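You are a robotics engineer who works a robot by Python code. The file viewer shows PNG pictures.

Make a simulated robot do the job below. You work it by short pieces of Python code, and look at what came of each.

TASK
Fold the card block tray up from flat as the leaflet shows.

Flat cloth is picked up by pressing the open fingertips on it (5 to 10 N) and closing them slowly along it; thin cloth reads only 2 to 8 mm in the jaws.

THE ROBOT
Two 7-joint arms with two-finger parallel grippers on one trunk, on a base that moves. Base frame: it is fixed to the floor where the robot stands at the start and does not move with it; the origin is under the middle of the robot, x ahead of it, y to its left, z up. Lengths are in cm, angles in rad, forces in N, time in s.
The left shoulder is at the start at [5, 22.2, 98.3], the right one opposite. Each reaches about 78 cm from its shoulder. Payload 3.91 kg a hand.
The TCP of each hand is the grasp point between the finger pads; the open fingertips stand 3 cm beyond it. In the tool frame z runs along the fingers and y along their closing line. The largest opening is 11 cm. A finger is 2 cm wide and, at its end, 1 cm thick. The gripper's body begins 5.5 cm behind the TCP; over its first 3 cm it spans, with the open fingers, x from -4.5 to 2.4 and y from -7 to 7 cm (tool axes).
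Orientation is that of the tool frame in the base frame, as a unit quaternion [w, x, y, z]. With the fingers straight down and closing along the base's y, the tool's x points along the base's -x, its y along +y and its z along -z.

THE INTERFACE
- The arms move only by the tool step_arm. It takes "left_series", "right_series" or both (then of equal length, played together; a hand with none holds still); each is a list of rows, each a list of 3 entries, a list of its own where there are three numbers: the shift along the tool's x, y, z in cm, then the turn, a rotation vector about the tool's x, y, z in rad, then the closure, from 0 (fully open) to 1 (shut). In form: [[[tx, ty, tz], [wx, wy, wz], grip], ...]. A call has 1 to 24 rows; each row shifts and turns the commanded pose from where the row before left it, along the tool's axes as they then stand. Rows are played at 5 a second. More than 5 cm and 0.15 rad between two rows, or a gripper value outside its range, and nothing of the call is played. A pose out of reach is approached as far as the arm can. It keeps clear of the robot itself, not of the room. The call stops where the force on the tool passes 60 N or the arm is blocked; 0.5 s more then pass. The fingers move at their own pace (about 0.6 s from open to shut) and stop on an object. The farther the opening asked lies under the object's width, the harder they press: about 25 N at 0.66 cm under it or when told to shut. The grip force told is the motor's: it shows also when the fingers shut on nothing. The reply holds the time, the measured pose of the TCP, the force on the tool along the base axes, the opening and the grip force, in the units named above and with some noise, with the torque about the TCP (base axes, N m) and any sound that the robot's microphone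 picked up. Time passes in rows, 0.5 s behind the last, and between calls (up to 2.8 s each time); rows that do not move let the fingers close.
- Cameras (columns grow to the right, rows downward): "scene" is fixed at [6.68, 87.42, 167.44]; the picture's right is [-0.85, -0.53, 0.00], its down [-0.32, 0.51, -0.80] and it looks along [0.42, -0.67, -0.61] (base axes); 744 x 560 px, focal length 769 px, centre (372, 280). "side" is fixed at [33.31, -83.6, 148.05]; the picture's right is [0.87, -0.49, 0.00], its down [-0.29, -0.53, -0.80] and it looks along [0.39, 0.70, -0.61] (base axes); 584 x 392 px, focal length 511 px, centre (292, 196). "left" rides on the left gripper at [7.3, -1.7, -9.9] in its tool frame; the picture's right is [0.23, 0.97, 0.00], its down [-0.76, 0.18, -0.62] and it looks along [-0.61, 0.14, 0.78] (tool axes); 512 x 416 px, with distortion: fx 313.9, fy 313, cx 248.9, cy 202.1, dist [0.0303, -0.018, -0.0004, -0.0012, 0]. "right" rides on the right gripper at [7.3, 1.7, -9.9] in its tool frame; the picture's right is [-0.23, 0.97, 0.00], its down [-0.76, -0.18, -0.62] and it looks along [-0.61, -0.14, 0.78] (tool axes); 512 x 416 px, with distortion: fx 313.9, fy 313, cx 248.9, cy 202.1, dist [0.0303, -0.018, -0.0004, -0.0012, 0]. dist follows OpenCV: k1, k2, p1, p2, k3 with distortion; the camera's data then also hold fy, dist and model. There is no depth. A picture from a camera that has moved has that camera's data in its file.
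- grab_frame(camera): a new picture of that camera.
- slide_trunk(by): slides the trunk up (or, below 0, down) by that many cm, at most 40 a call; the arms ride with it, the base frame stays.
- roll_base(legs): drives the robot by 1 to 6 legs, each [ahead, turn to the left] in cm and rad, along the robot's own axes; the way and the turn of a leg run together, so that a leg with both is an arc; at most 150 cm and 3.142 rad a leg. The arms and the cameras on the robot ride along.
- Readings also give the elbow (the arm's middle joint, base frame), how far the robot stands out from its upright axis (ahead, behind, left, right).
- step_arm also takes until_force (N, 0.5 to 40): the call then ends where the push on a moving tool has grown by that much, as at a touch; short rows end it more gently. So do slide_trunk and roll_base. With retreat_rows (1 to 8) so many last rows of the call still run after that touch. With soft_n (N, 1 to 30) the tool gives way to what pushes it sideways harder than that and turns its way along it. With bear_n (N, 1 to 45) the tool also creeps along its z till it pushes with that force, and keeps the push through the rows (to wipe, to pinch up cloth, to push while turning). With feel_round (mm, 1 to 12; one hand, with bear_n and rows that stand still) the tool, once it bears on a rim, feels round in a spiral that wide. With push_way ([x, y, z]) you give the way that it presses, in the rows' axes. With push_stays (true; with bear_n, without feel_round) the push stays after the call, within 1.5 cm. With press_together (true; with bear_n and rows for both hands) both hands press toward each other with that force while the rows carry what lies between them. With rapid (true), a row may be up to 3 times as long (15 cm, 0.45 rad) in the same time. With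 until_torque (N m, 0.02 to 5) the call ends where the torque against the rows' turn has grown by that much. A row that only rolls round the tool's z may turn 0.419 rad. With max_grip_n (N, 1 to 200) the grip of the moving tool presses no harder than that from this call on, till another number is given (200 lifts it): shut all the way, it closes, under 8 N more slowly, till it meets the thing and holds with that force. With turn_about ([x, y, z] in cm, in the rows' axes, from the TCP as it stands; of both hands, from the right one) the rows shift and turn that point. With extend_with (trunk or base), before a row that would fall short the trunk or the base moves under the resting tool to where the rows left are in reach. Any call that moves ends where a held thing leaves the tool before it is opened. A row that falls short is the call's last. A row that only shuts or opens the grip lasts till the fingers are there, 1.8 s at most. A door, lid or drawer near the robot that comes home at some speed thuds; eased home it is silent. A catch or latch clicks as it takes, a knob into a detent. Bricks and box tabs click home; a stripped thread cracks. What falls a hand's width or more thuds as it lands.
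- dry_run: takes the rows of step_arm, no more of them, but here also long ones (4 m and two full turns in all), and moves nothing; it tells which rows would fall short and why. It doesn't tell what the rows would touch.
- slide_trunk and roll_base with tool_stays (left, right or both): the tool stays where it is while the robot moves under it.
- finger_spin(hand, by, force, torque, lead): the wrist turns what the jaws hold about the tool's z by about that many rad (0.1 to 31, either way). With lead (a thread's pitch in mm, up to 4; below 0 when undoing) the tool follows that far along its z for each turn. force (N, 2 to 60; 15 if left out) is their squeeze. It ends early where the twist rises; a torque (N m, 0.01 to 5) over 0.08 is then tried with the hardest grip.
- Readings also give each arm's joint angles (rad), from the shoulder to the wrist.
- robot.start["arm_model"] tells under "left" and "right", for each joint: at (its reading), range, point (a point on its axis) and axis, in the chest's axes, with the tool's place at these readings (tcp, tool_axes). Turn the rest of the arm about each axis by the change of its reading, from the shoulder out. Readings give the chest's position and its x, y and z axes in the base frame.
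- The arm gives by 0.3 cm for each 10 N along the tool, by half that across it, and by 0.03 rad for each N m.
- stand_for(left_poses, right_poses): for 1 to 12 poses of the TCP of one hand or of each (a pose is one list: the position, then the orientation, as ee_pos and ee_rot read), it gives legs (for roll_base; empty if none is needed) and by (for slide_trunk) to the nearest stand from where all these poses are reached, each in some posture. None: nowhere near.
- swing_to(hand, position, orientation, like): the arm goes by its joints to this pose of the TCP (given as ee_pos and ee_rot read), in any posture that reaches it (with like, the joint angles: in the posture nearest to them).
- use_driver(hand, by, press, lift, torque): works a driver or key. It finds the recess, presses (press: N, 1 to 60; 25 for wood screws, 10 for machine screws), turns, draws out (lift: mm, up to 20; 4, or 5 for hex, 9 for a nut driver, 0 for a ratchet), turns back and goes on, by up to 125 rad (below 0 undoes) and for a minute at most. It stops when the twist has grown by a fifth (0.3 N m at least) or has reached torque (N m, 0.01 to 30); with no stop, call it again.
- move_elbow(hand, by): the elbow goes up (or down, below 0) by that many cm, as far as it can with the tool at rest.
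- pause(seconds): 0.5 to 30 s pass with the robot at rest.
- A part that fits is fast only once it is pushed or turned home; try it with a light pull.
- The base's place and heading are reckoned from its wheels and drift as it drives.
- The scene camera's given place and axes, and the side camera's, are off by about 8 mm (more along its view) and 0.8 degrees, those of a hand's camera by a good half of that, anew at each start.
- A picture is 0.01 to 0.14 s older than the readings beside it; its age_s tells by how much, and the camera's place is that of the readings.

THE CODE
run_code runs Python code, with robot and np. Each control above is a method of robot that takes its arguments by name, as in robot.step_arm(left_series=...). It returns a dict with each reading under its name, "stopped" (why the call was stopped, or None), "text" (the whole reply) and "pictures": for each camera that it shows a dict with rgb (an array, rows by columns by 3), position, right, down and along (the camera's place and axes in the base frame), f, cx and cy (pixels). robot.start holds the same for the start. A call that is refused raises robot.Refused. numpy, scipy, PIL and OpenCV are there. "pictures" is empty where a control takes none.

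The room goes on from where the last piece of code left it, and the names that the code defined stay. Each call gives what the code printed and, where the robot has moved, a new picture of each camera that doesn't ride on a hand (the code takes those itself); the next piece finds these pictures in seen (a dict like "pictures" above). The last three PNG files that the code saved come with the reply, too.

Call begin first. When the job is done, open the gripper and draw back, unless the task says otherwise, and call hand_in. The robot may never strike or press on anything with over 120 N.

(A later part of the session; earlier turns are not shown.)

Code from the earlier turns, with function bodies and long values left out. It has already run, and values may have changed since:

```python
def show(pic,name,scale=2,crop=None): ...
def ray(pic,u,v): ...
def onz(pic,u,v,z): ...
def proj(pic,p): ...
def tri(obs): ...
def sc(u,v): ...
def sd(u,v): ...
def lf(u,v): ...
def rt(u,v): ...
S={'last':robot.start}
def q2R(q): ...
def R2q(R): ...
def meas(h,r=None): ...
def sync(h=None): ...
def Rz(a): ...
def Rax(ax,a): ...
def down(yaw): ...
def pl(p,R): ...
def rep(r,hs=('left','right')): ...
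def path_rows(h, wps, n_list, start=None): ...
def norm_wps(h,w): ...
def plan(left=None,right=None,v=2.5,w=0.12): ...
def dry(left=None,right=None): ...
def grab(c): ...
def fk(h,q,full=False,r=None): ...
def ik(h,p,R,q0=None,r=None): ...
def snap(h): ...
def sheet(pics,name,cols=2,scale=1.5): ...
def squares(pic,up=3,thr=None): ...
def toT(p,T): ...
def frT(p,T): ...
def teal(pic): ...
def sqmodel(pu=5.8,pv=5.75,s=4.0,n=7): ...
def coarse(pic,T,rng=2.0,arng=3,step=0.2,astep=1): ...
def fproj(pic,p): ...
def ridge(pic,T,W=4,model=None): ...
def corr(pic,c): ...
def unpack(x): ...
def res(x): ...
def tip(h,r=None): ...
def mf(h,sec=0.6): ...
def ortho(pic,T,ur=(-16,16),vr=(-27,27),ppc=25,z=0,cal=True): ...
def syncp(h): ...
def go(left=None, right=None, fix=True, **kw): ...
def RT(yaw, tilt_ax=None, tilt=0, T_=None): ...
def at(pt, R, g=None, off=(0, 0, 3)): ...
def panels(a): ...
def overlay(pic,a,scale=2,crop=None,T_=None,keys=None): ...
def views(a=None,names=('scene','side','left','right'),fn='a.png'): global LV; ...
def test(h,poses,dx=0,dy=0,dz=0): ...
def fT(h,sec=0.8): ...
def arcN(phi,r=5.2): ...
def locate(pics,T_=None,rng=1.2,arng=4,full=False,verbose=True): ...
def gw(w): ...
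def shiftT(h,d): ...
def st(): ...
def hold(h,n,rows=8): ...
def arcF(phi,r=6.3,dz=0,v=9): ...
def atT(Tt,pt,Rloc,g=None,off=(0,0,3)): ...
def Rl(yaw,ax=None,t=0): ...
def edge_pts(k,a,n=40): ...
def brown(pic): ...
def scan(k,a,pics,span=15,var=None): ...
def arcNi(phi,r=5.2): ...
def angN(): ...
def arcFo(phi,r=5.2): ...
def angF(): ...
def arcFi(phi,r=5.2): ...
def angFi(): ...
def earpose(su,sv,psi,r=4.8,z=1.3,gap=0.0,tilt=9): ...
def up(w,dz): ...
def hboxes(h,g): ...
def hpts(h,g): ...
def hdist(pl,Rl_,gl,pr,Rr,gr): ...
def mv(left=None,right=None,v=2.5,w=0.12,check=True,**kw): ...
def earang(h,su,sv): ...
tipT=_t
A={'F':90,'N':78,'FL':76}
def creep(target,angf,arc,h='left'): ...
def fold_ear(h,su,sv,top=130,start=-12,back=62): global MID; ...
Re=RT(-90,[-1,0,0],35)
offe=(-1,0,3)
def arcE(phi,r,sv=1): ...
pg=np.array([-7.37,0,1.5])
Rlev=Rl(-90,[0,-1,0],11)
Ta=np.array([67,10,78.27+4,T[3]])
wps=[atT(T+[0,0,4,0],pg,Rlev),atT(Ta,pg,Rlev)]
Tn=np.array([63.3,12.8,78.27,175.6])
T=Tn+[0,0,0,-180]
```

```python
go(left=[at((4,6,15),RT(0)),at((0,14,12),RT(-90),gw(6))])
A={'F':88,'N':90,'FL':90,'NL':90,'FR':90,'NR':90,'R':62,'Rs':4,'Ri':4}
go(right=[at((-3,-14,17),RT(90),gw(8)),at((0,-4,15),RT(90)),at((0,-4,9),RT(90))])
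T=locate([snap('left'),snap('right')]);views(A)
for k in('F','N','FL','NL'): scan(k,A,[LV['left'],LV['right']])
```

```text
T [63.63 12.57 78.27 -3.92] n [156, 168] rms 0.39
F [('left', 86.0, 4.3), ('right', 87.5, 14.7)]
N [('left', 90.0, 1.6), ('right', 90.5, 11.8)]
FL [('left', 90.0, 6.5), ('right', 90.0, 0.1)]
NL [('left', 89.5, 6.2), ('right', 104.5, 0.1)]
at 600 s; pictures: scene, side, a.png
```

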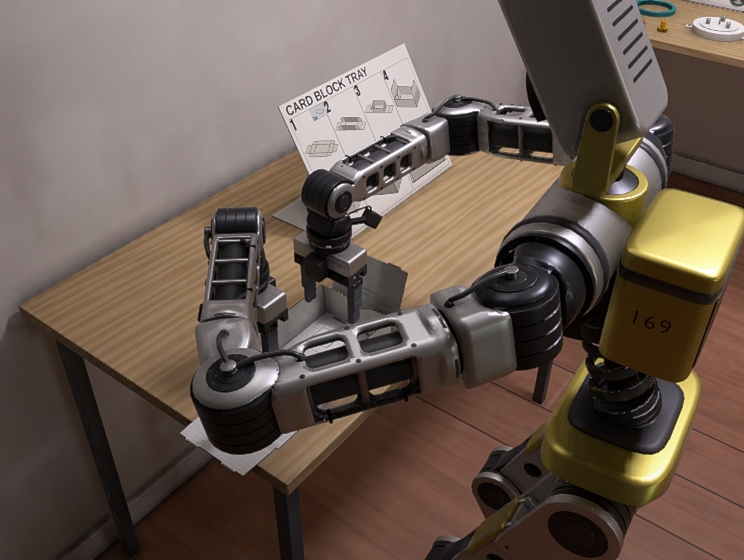

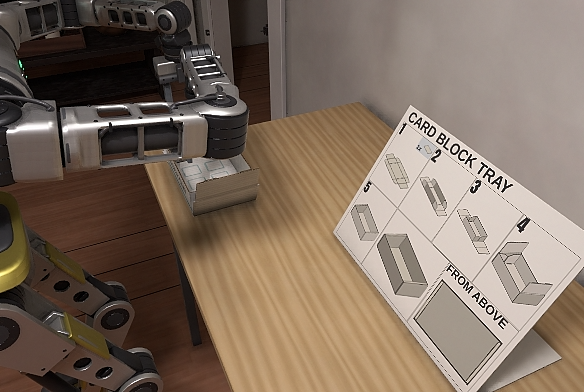

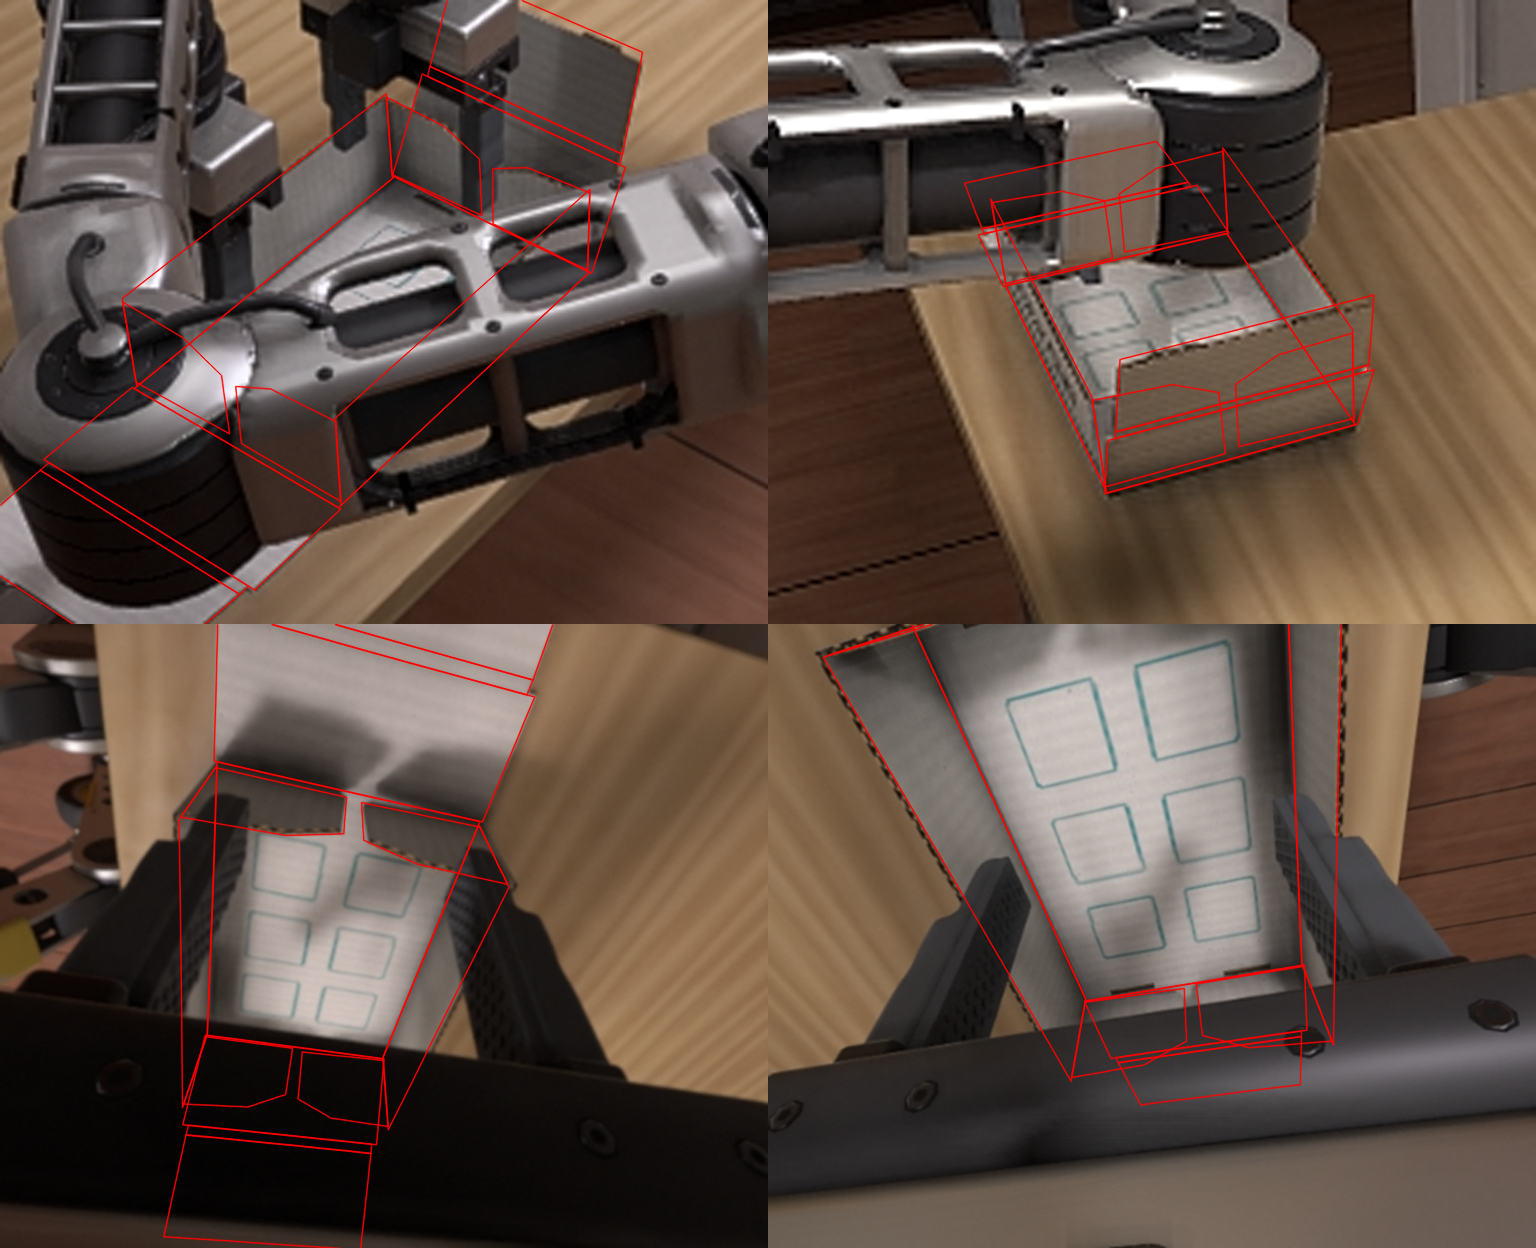

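```python
go(right=at((0,-4,0.3),RT(90)));hold('right',15)
Re=RT(-90,[-1,0,0],35)
go(left=[at((0,25.8,3),Re,gw(1.8),off=offe)])
go(left=at((0,25.8,-1.6),Re,off=offe),v=1)
go(left=at((0,24.1,-1.6),Re,off=offe),v=0.4)
print(tipT('left',offe),fT('left'))
for ws in [[(0,23.8,-0.8),arcE(0,12.4),arcE(8,12.2)],[arcE(16,12.1),arcE(24,12),arcE(32,11.9)],[arcE(41,11.7),arcE(50,11.4),arcE(60,11.2)],[arcE(70,11.1),arcE(80,11),arcE(88,11)],[arcE(95,11)]]:
    r=mv(left=[at(p,Re,off=offe) for p in ws],v=0.6,quiet=True)
    f=fT('left');print(tipT('left',offe),f)
    if r['stopped'] or np.linalg.norm(f)>8: break
A.update(F=87,N=90);views(dict(A,L=86,Ls=11,Li=11))
```

```text
t 603.8 stop=None
  r p[63.34  8.58 81.23] F[-1.2 -3.8 15.9] M[-0.08  0.07 -0.01] w7.99 gf0.1
  >> left_mean force: [0.12, 0.32, -0.01]
  >> right_mean force: [-1.47, -3.11, 13.32]
  >> right_still pressing with: 15
  >> right joints allow a turn about the tool's z of: [3.84, -2.793]
[-0.04 24.09 -1.7 ] [ 0.22 -0.25 -0.01]
[ 0.14 23.16  1.48] [-0.84  1.81  0.15]
  !! dev left [ 0.19 -0.31  0.05] 0.004
[ 0.23 21.    6.26] [-0.47  1.4  -0.38]
[ 0.09 16.59  9.46] [-0.2   1.31 -0.58]
[ 0.1  11.51 10.75] [0.81 1.26 0.74]
[-0.04 10.08 10.73] [ 0.01  1.73 -0.45]
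at 626 s; pictures: scene, side, a.png
```

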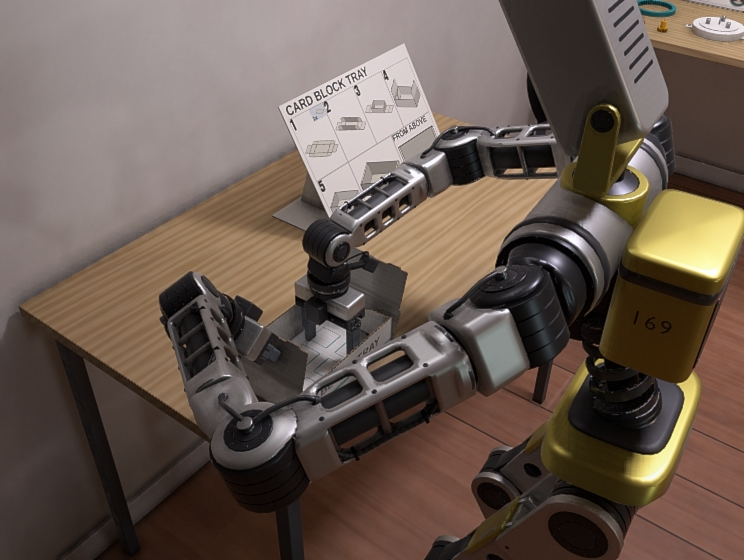

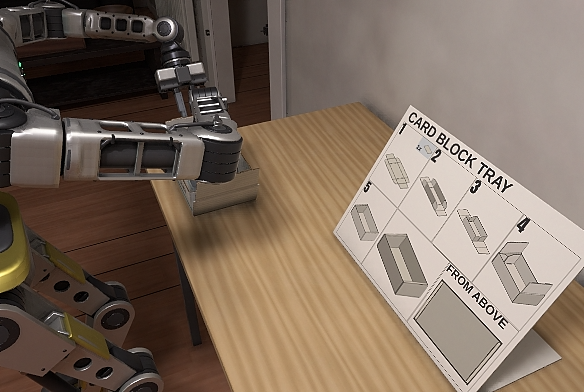

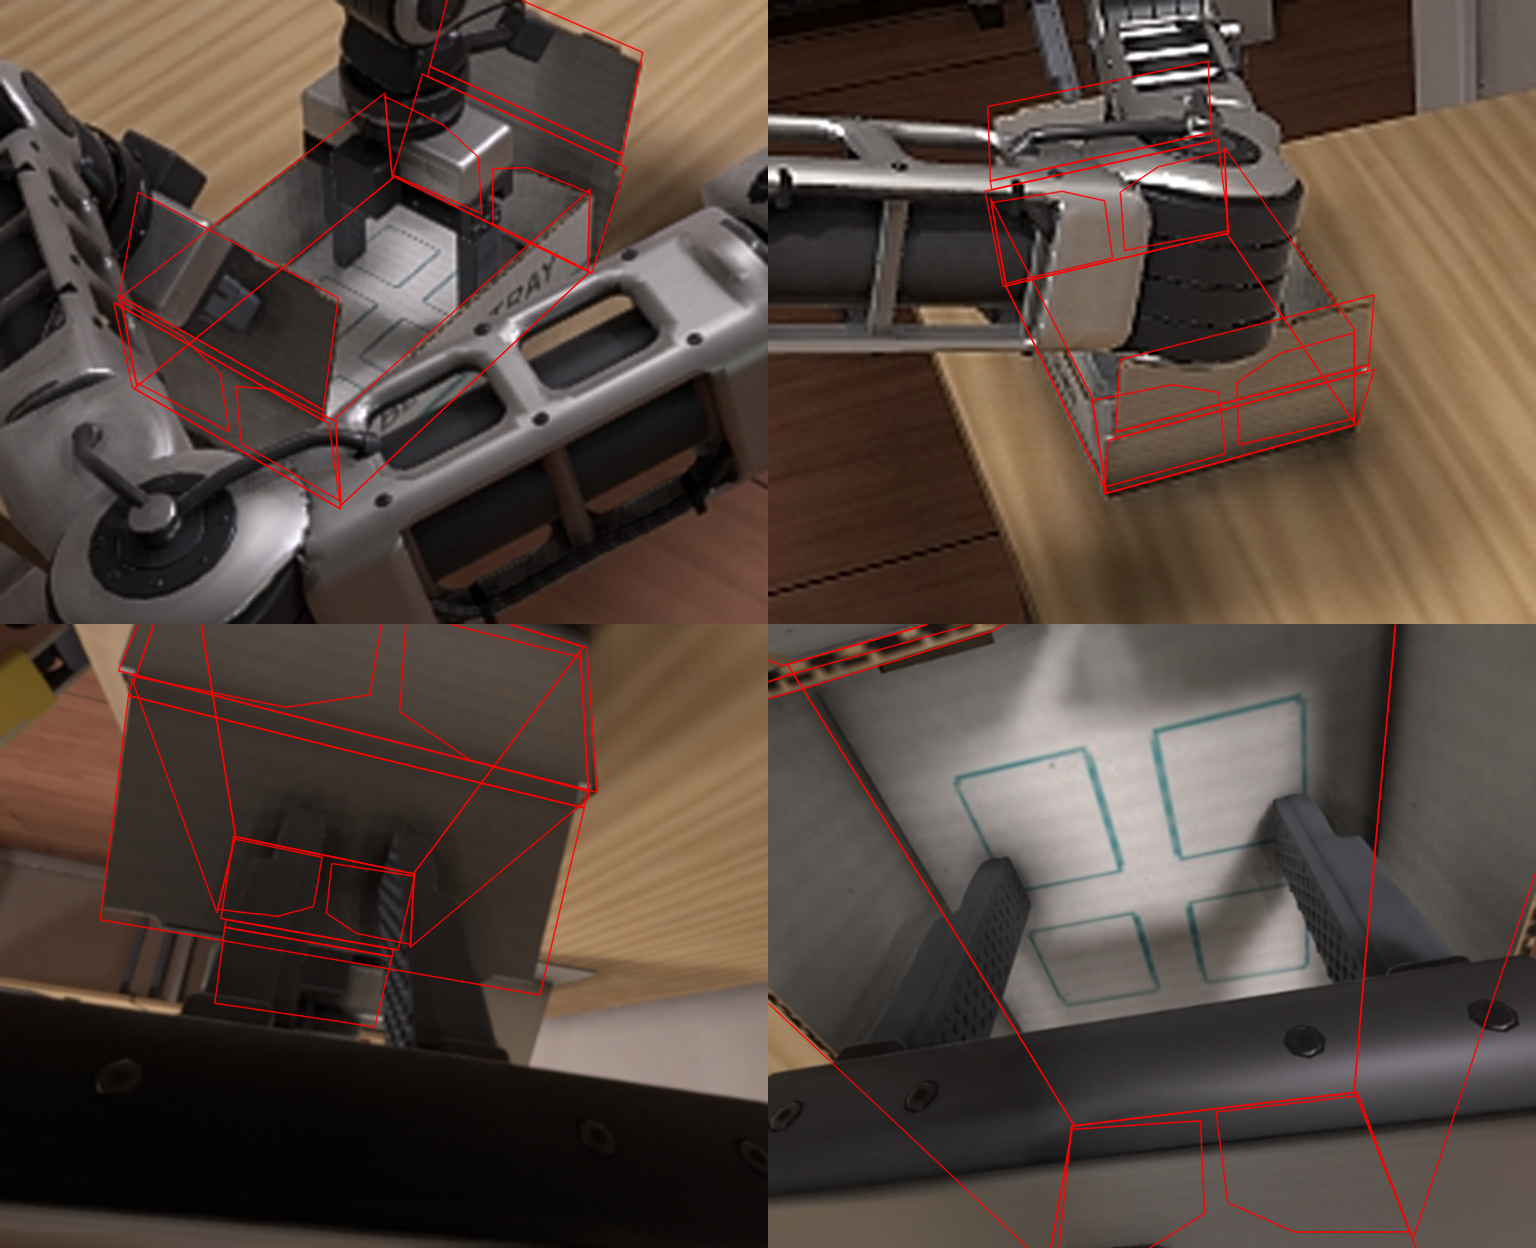

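```python
mv(left=[at(p,Re,off=offe) for p in [arcE(85,11),arcE(75,11.1),arcE(65,11.3),arcE(55,11.8),arcE(48,14)]],v=0.8,quiet=True)
def RP(sv,t): return RT(0,[-sv,0,0],t)
def offin(sv,w,back=False): return (0,-sv*(w/2+(0.85 if back else 0)),3)
go(left=[at((0,23,11),RT(-45,[-1,0,0],25),gw(6.2)),at((0,19,9.5),RP(1,25),off=offin(1,6.2,True))])
views(dict(A,L=62,Ls=5,Li=5))
```

```text
!! dev left [ 0.03 -0.33 -0.02] 0.002
at 633 s; pictures: scene, side, a.png
```

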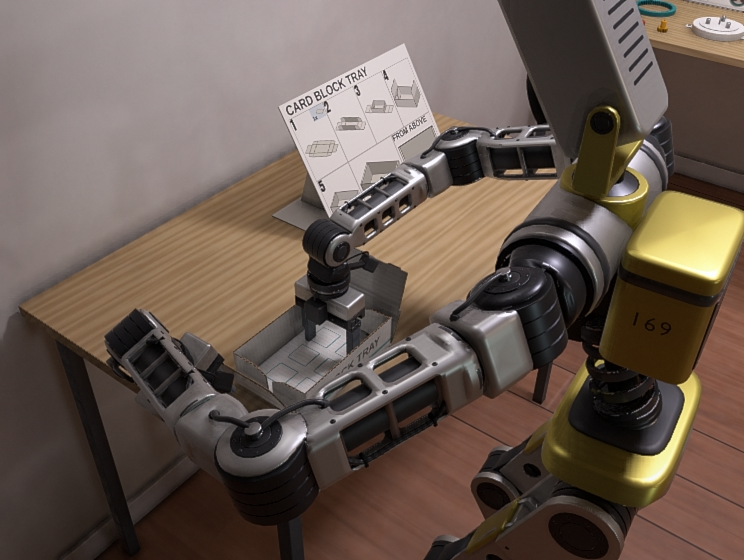

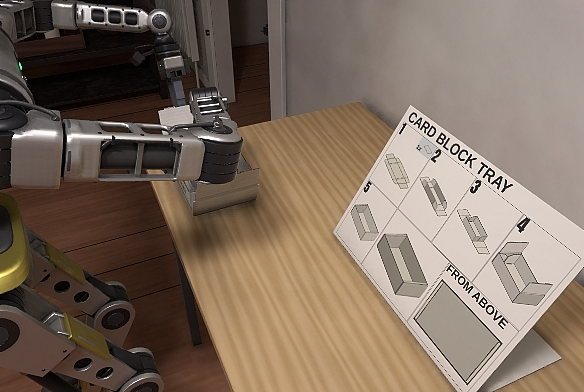

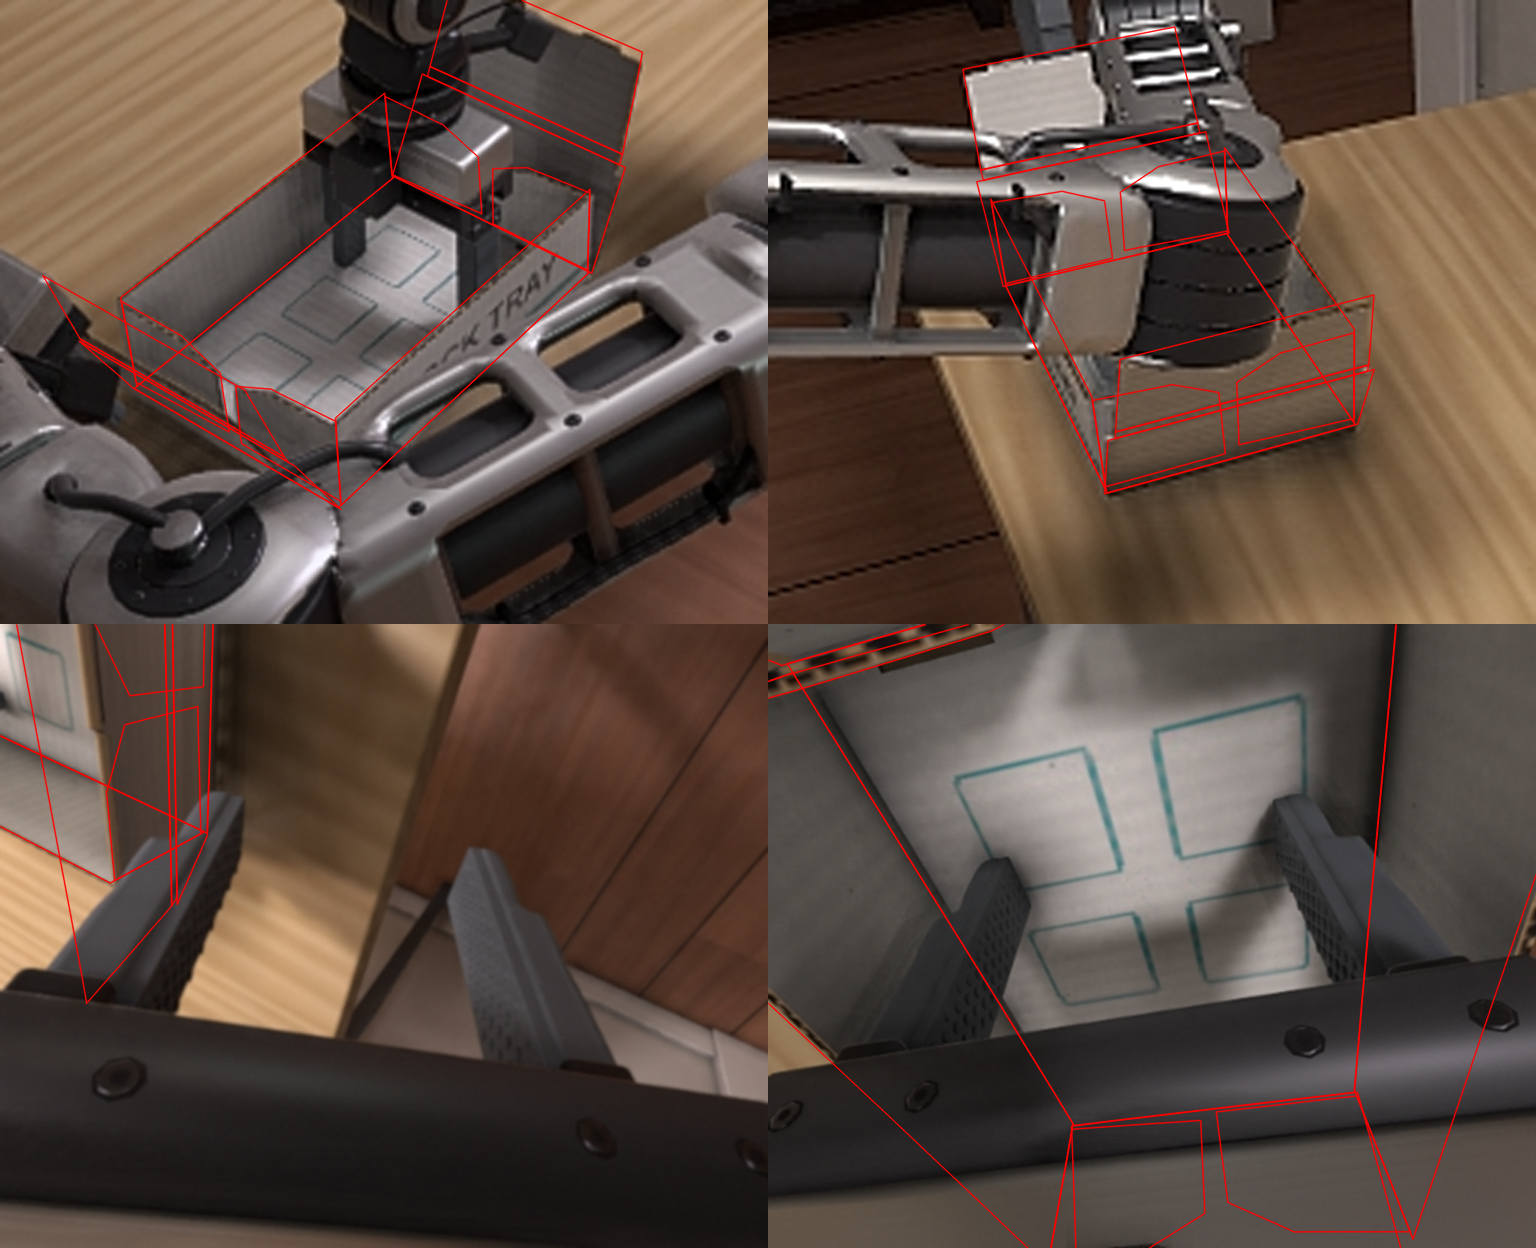

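```python
def flap_pt(g,d,sv):
    r=np.radians(g);h2=np.array([11.2,6.48])+0.62*np.array([-np.sin(r/2),np.cos(r/2)])
    p=h2+d*np.array([-np.sin(r),np.cos(r)])+0.12*np.array([np.cos(r),np.sin(r)])
    return (0,sv*p[0],p[1])
def tiltof(g): return float(np.interp(g,[45,90,135],[25,15,0]))
def rollpose(g,w,sv):
    t=tiltof(g)
    if g<90-t: return at(flap_pt(g,5.1,sv),RP(sv,t),gw(w),off=offin(sv,w,True))
    return at(flap_pt(g,4.3,sv),RP(sv,t),gw(w),off=offin(sv,w))
def phase12(h,sv):
    w=6.2
    segs=[[at(arcE(p,r,sv),RP(sv,25),gw(w),off=offin(sv,w,True)) for p,r in((55,12.1),(63,12.0),(72,12.0),(81,11.9),(90,11.9))],
          [rollpose(g,w,sv) for g in(22,34,46)],[rollpose(g,w,sv) for g in(58,69,80,90)]]
    for s in segs:
        r=mv(**{h:s},v=0.6,w=0.04,quiet=True);f=fT(h);print(tipT(h,offin(sv,w)),f)
        if r['stopped'] or np.linalg.norm(f)>9: return False
    return True
phase12('left',1)
views(dict(A,L=90,Ls=45,Li=45))
```

```text
[ 0.1  12.15 11.44] [-0.2   0.28 -0.4 ]
[ 0.04  8.4  10.37] [1.4  2.6  0.17]
[0.05 6.6  7.13] [-1.49 -1.15  1.99]
at 643 s; pictures: scene, side, a.png
```

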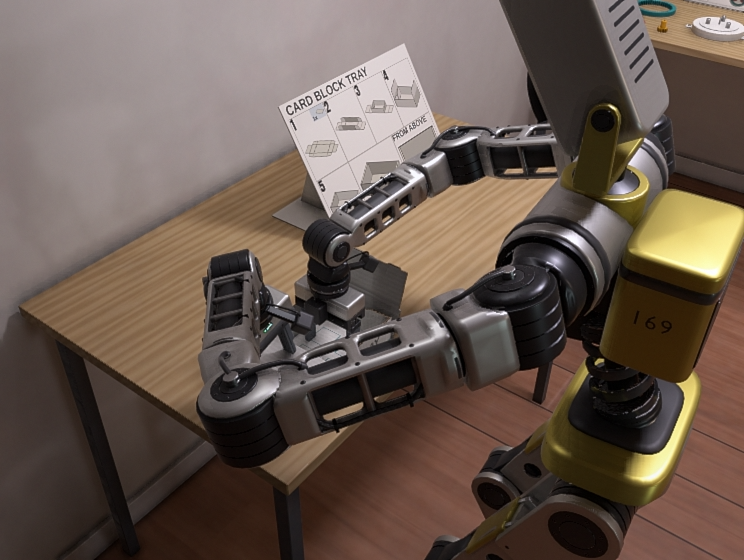

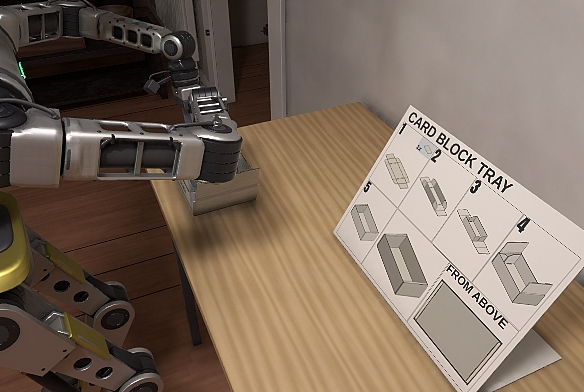

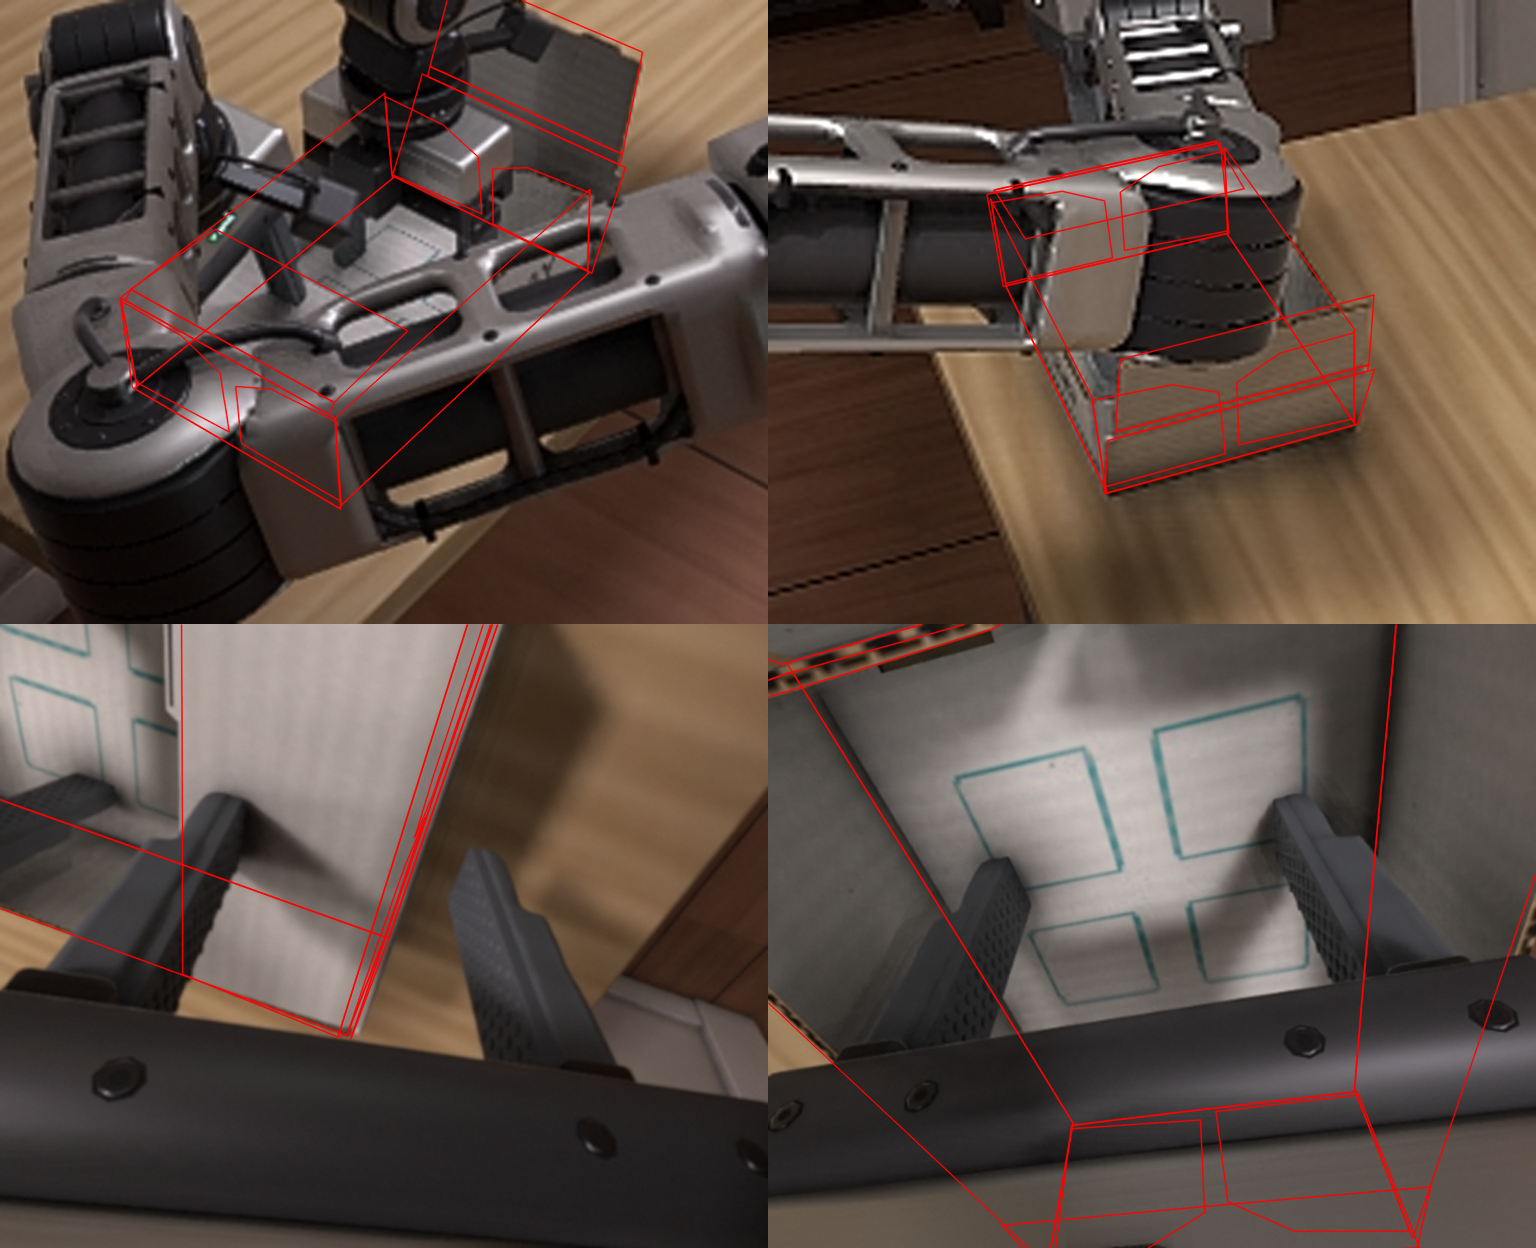

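```python
from scipy.optimize import brentq
def wof(g): return (11.62-flap_pt(g,4.3,1)[1])/np.cos(np.radians(tiltof(g)))
def sched():
    out=[(92,5.86),(95,5.53),(100,5.2),(106,5.2)]
    w=5.2
    while w>1.6:
        w-=0.33;g=brentq(lambda x:wof(x)-w,104,180)
        if g-out[-1][0]>7: out.append(((g+out[-1][0])/2,out[-1][1]))
        out.append((g,w))
    return out
SC=sched();print(np.round(SC,1).tolist())
def phase3(h,sv,g0,g1):
    s=[rollpose(g,w,sv) for g,w in SC if g0<g<=g1]
    r=mv(**{h:s},v=0.7,w=0.06,quiet=True);f=fT(h);w=r[h+'_grip_width']
    print(tipT(h,offin(sv,w)),tipT(h,offin(-sv,w)),f,'w',w,'gf',S['last'][h+'_finger_force'],[l for l in r['text'].split('\n') if 'sound' in l or 'click' in l])
    return not(r['stopped'] or np.linalg.norm(f)>12)
phase3('left',1,90,112)
views(dict(A,L=90,Ls=55,Li=55),names=('left','scene'),fn='b.png')
phase3('left',1,112,140)
views(dict(A,L=90,Ls=70,Li=70))
```

```text
[[92.0, 5.9], [95.0, 5.5], [100.0, 5.2], [106.0, 5.2], [111.4, 5.2], [116.7, 4.9], [121.2, 4.9], [125.7, 4.5], [129.4, 4.5], [133.1, 4.2], [139.6, 3.9], [145.4, 3.6], [150.8, 3.2], [155.9, 2.9], [160.8, 2.6], [165.5, 2.2], [170.0, 1.9], [174.5, 1.6]]
[0.14 6.83 5.39] [ 0.15 11.97  4.69] [ 1.2  -0.2   1.78] w 5.19 gf 0.0 []
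[0.08 7.96 3.48] [ 0.07 11.88  3.5 ] [ 0.52 -0.77  3.51] w 3.92 gf 0.6 []
at 648 s; pictures: scene, side, b.png, a.png
```

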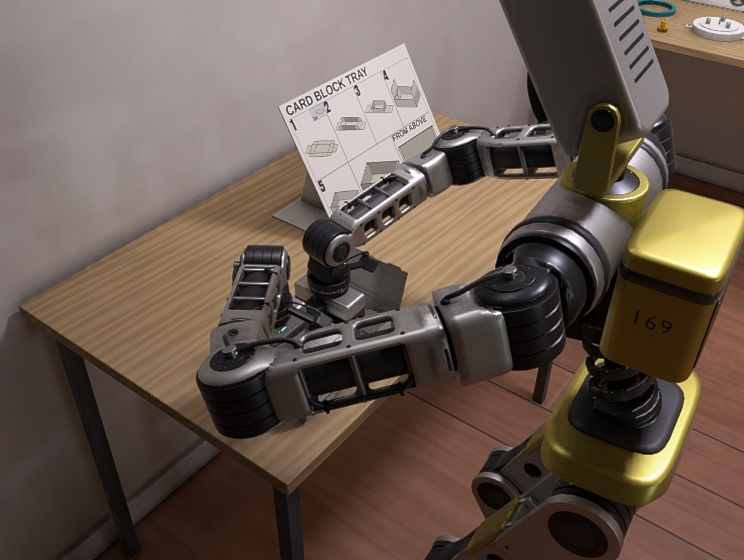

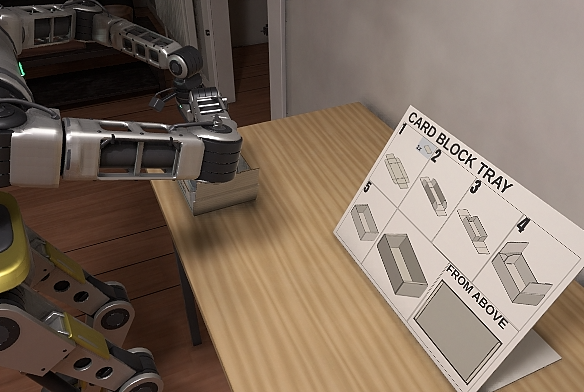

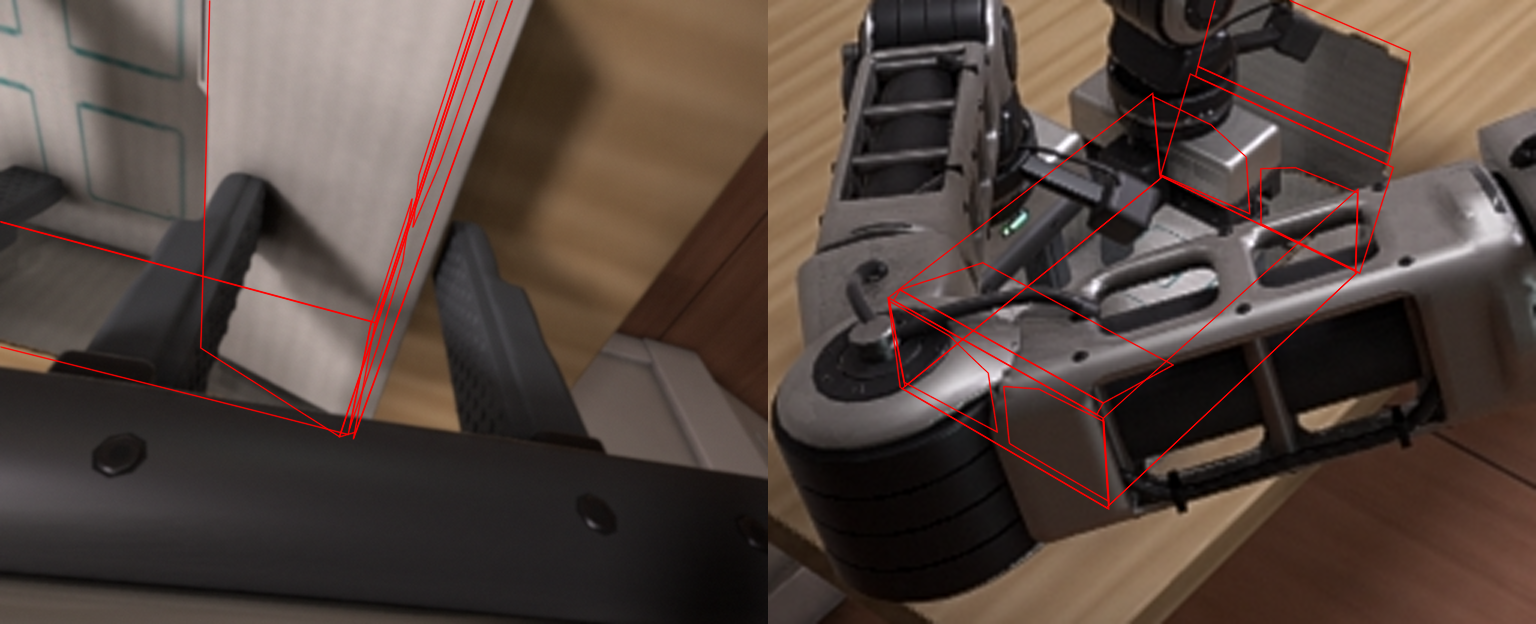

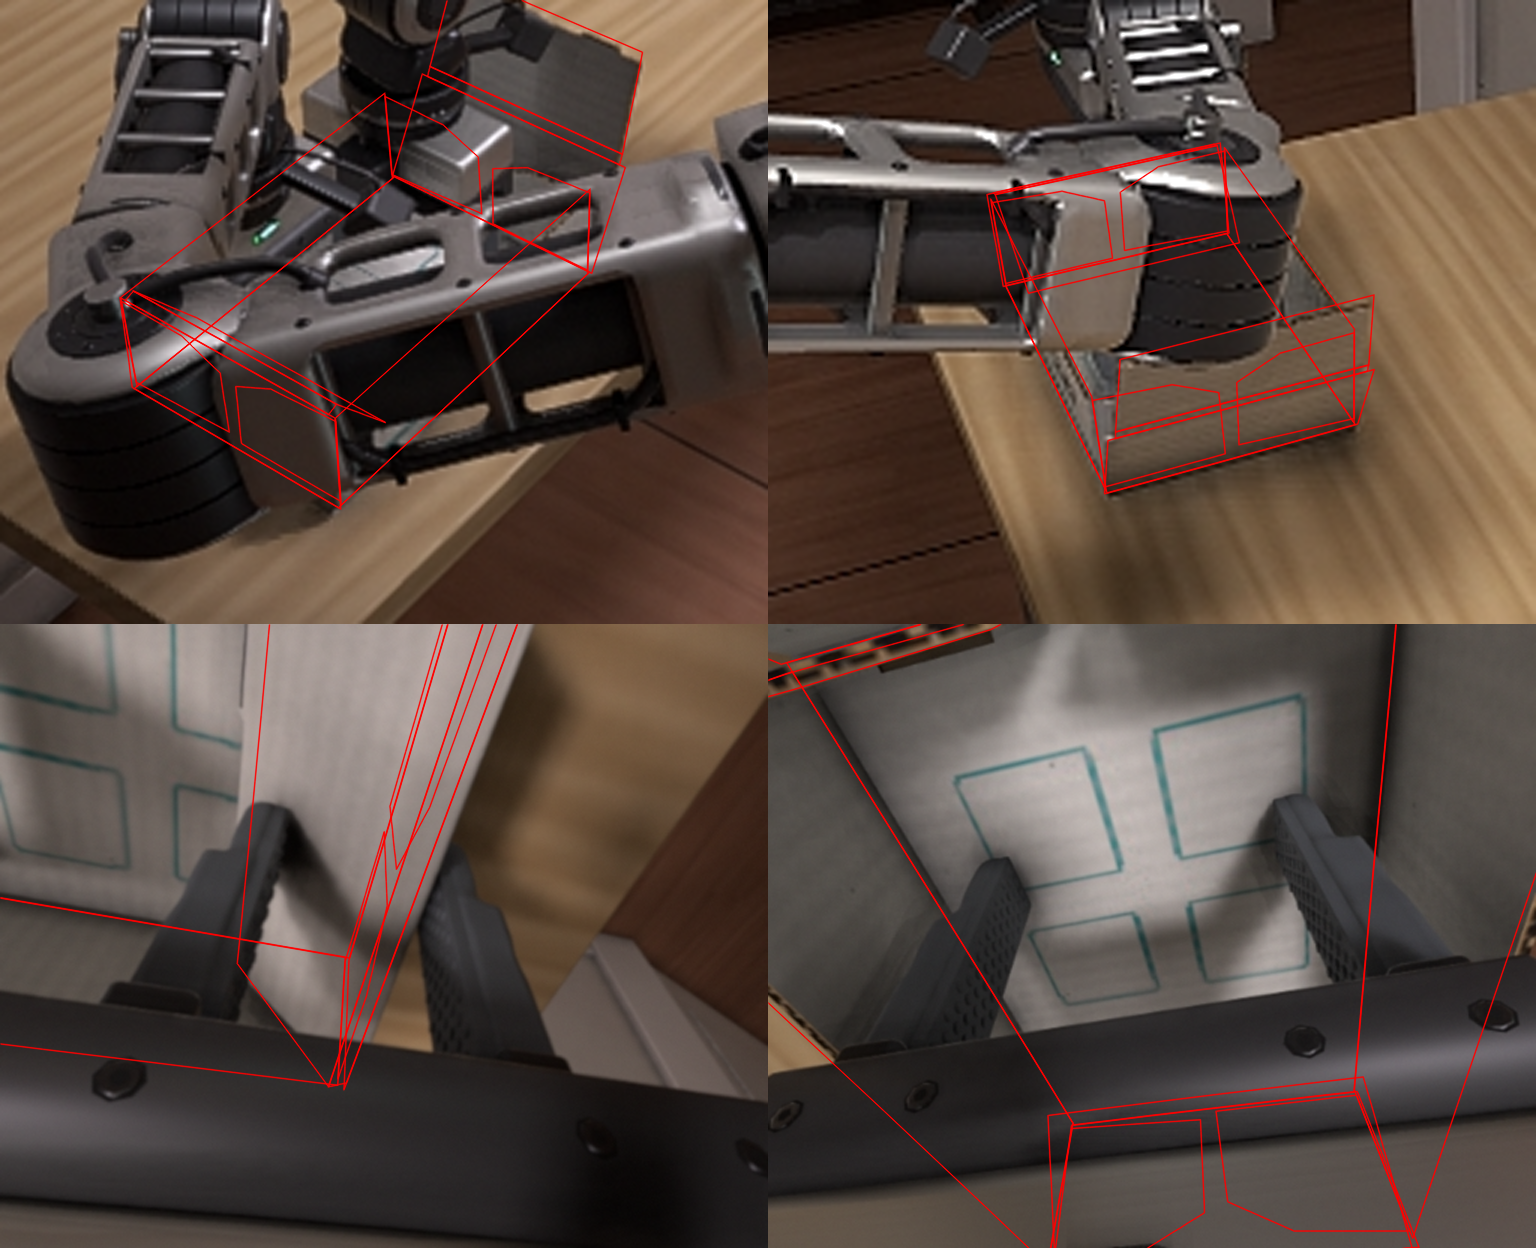

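```python
syncp('left')
phase3('left',1,140,162)
views(dict(A,L=90,Ls=80,Li=81),names=('left','scene'),fn='b.png')
phase3('left',1,162,171)
views(dict(A,L=90,Ls=85,Li=85))
```

```text
[-0.07  8.88  2.58] [-0.05 11.83  2.58] [-0.35 -1.98  1.27] w 2.95 gf 1.4 []
[0.1  9.53 2.6 ] [ 0.11 11.7   2.58] [-2.72 -1.53  5.95] w 2.17 gf 11.3 []
at 652 s; pictures: scene, side, b.png, a.png
```

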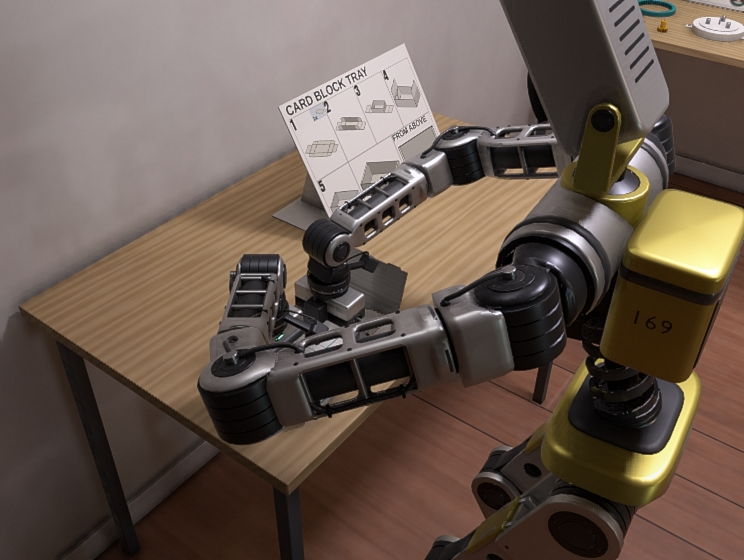

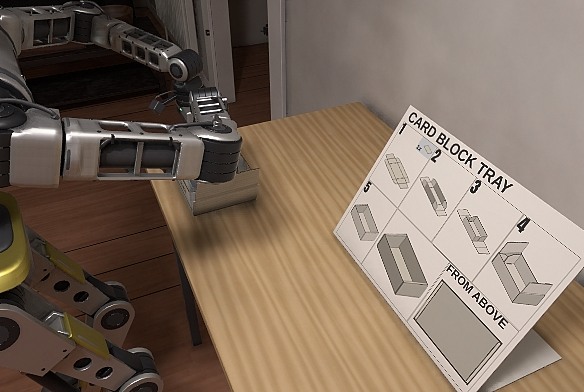

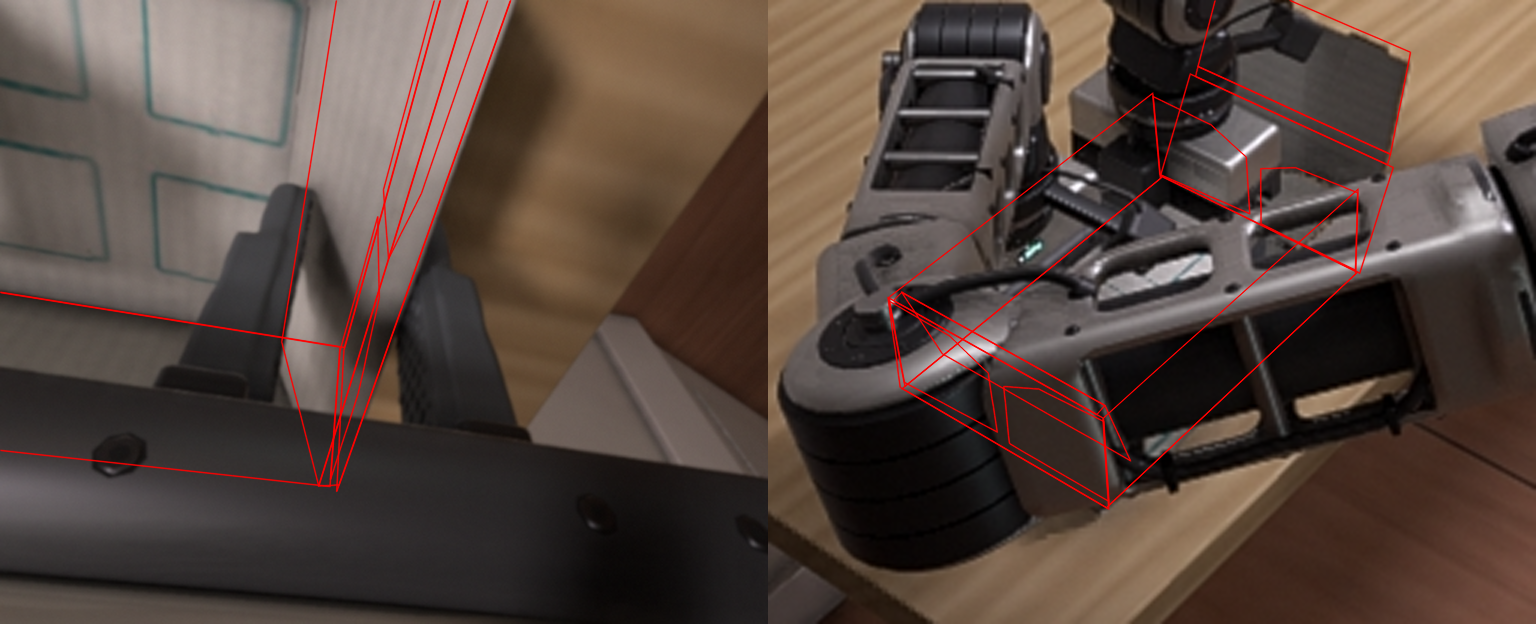

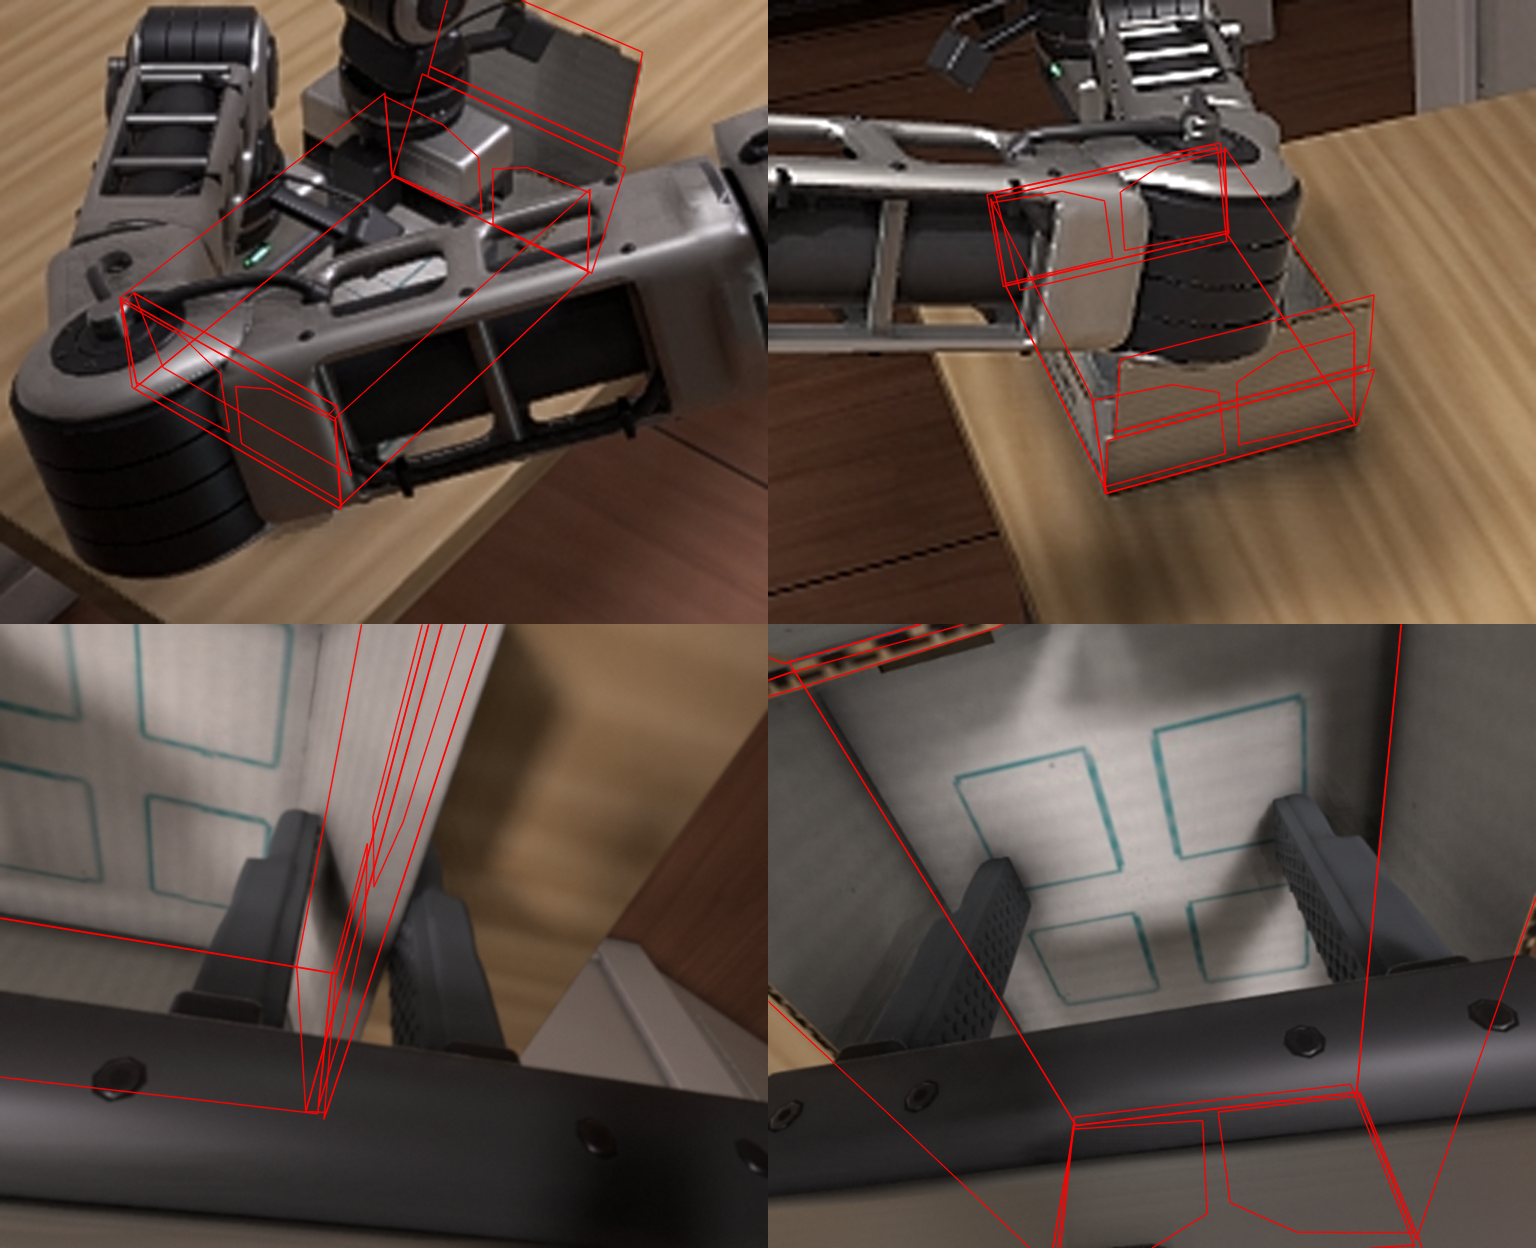

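```python
def say(r,h):
    w=r[h+'_grip_width'];print('w',w,'gf',r[h+'_finger_force'],'tip',tipT(h),'F',Rz(T[3]).T@np.array(r[h+'_ft_force']),[l for l in r['text'].split('\n') if l.split(':')[0] not in robot.start and 'mean force' not in l and 'joints allow' not in l and 'still pressing' not in l])
r=mv(left=shiftT('left',[0,0,0.3]),v=0.1,hold=2,quiet=True);say(r,'left')
r=mv(left=shiftT('left',[0,0.15,0.1])+(None,gw(1.55)),hold=3,quiet=True);say(r,'left')
views(None,names=('left','scene'))
```

```text
w 2.14 gf 11.9 tip [ 0.1  10.64  2.59] F [ 2.26  0.66 -0.6 ] []
w 2.1 gf 13.7 tip [-0.01 10.66  2.55] F [-0.43 -2.54 -2.5 ] []
at 654 s; pictures: scene, side, a.png
```

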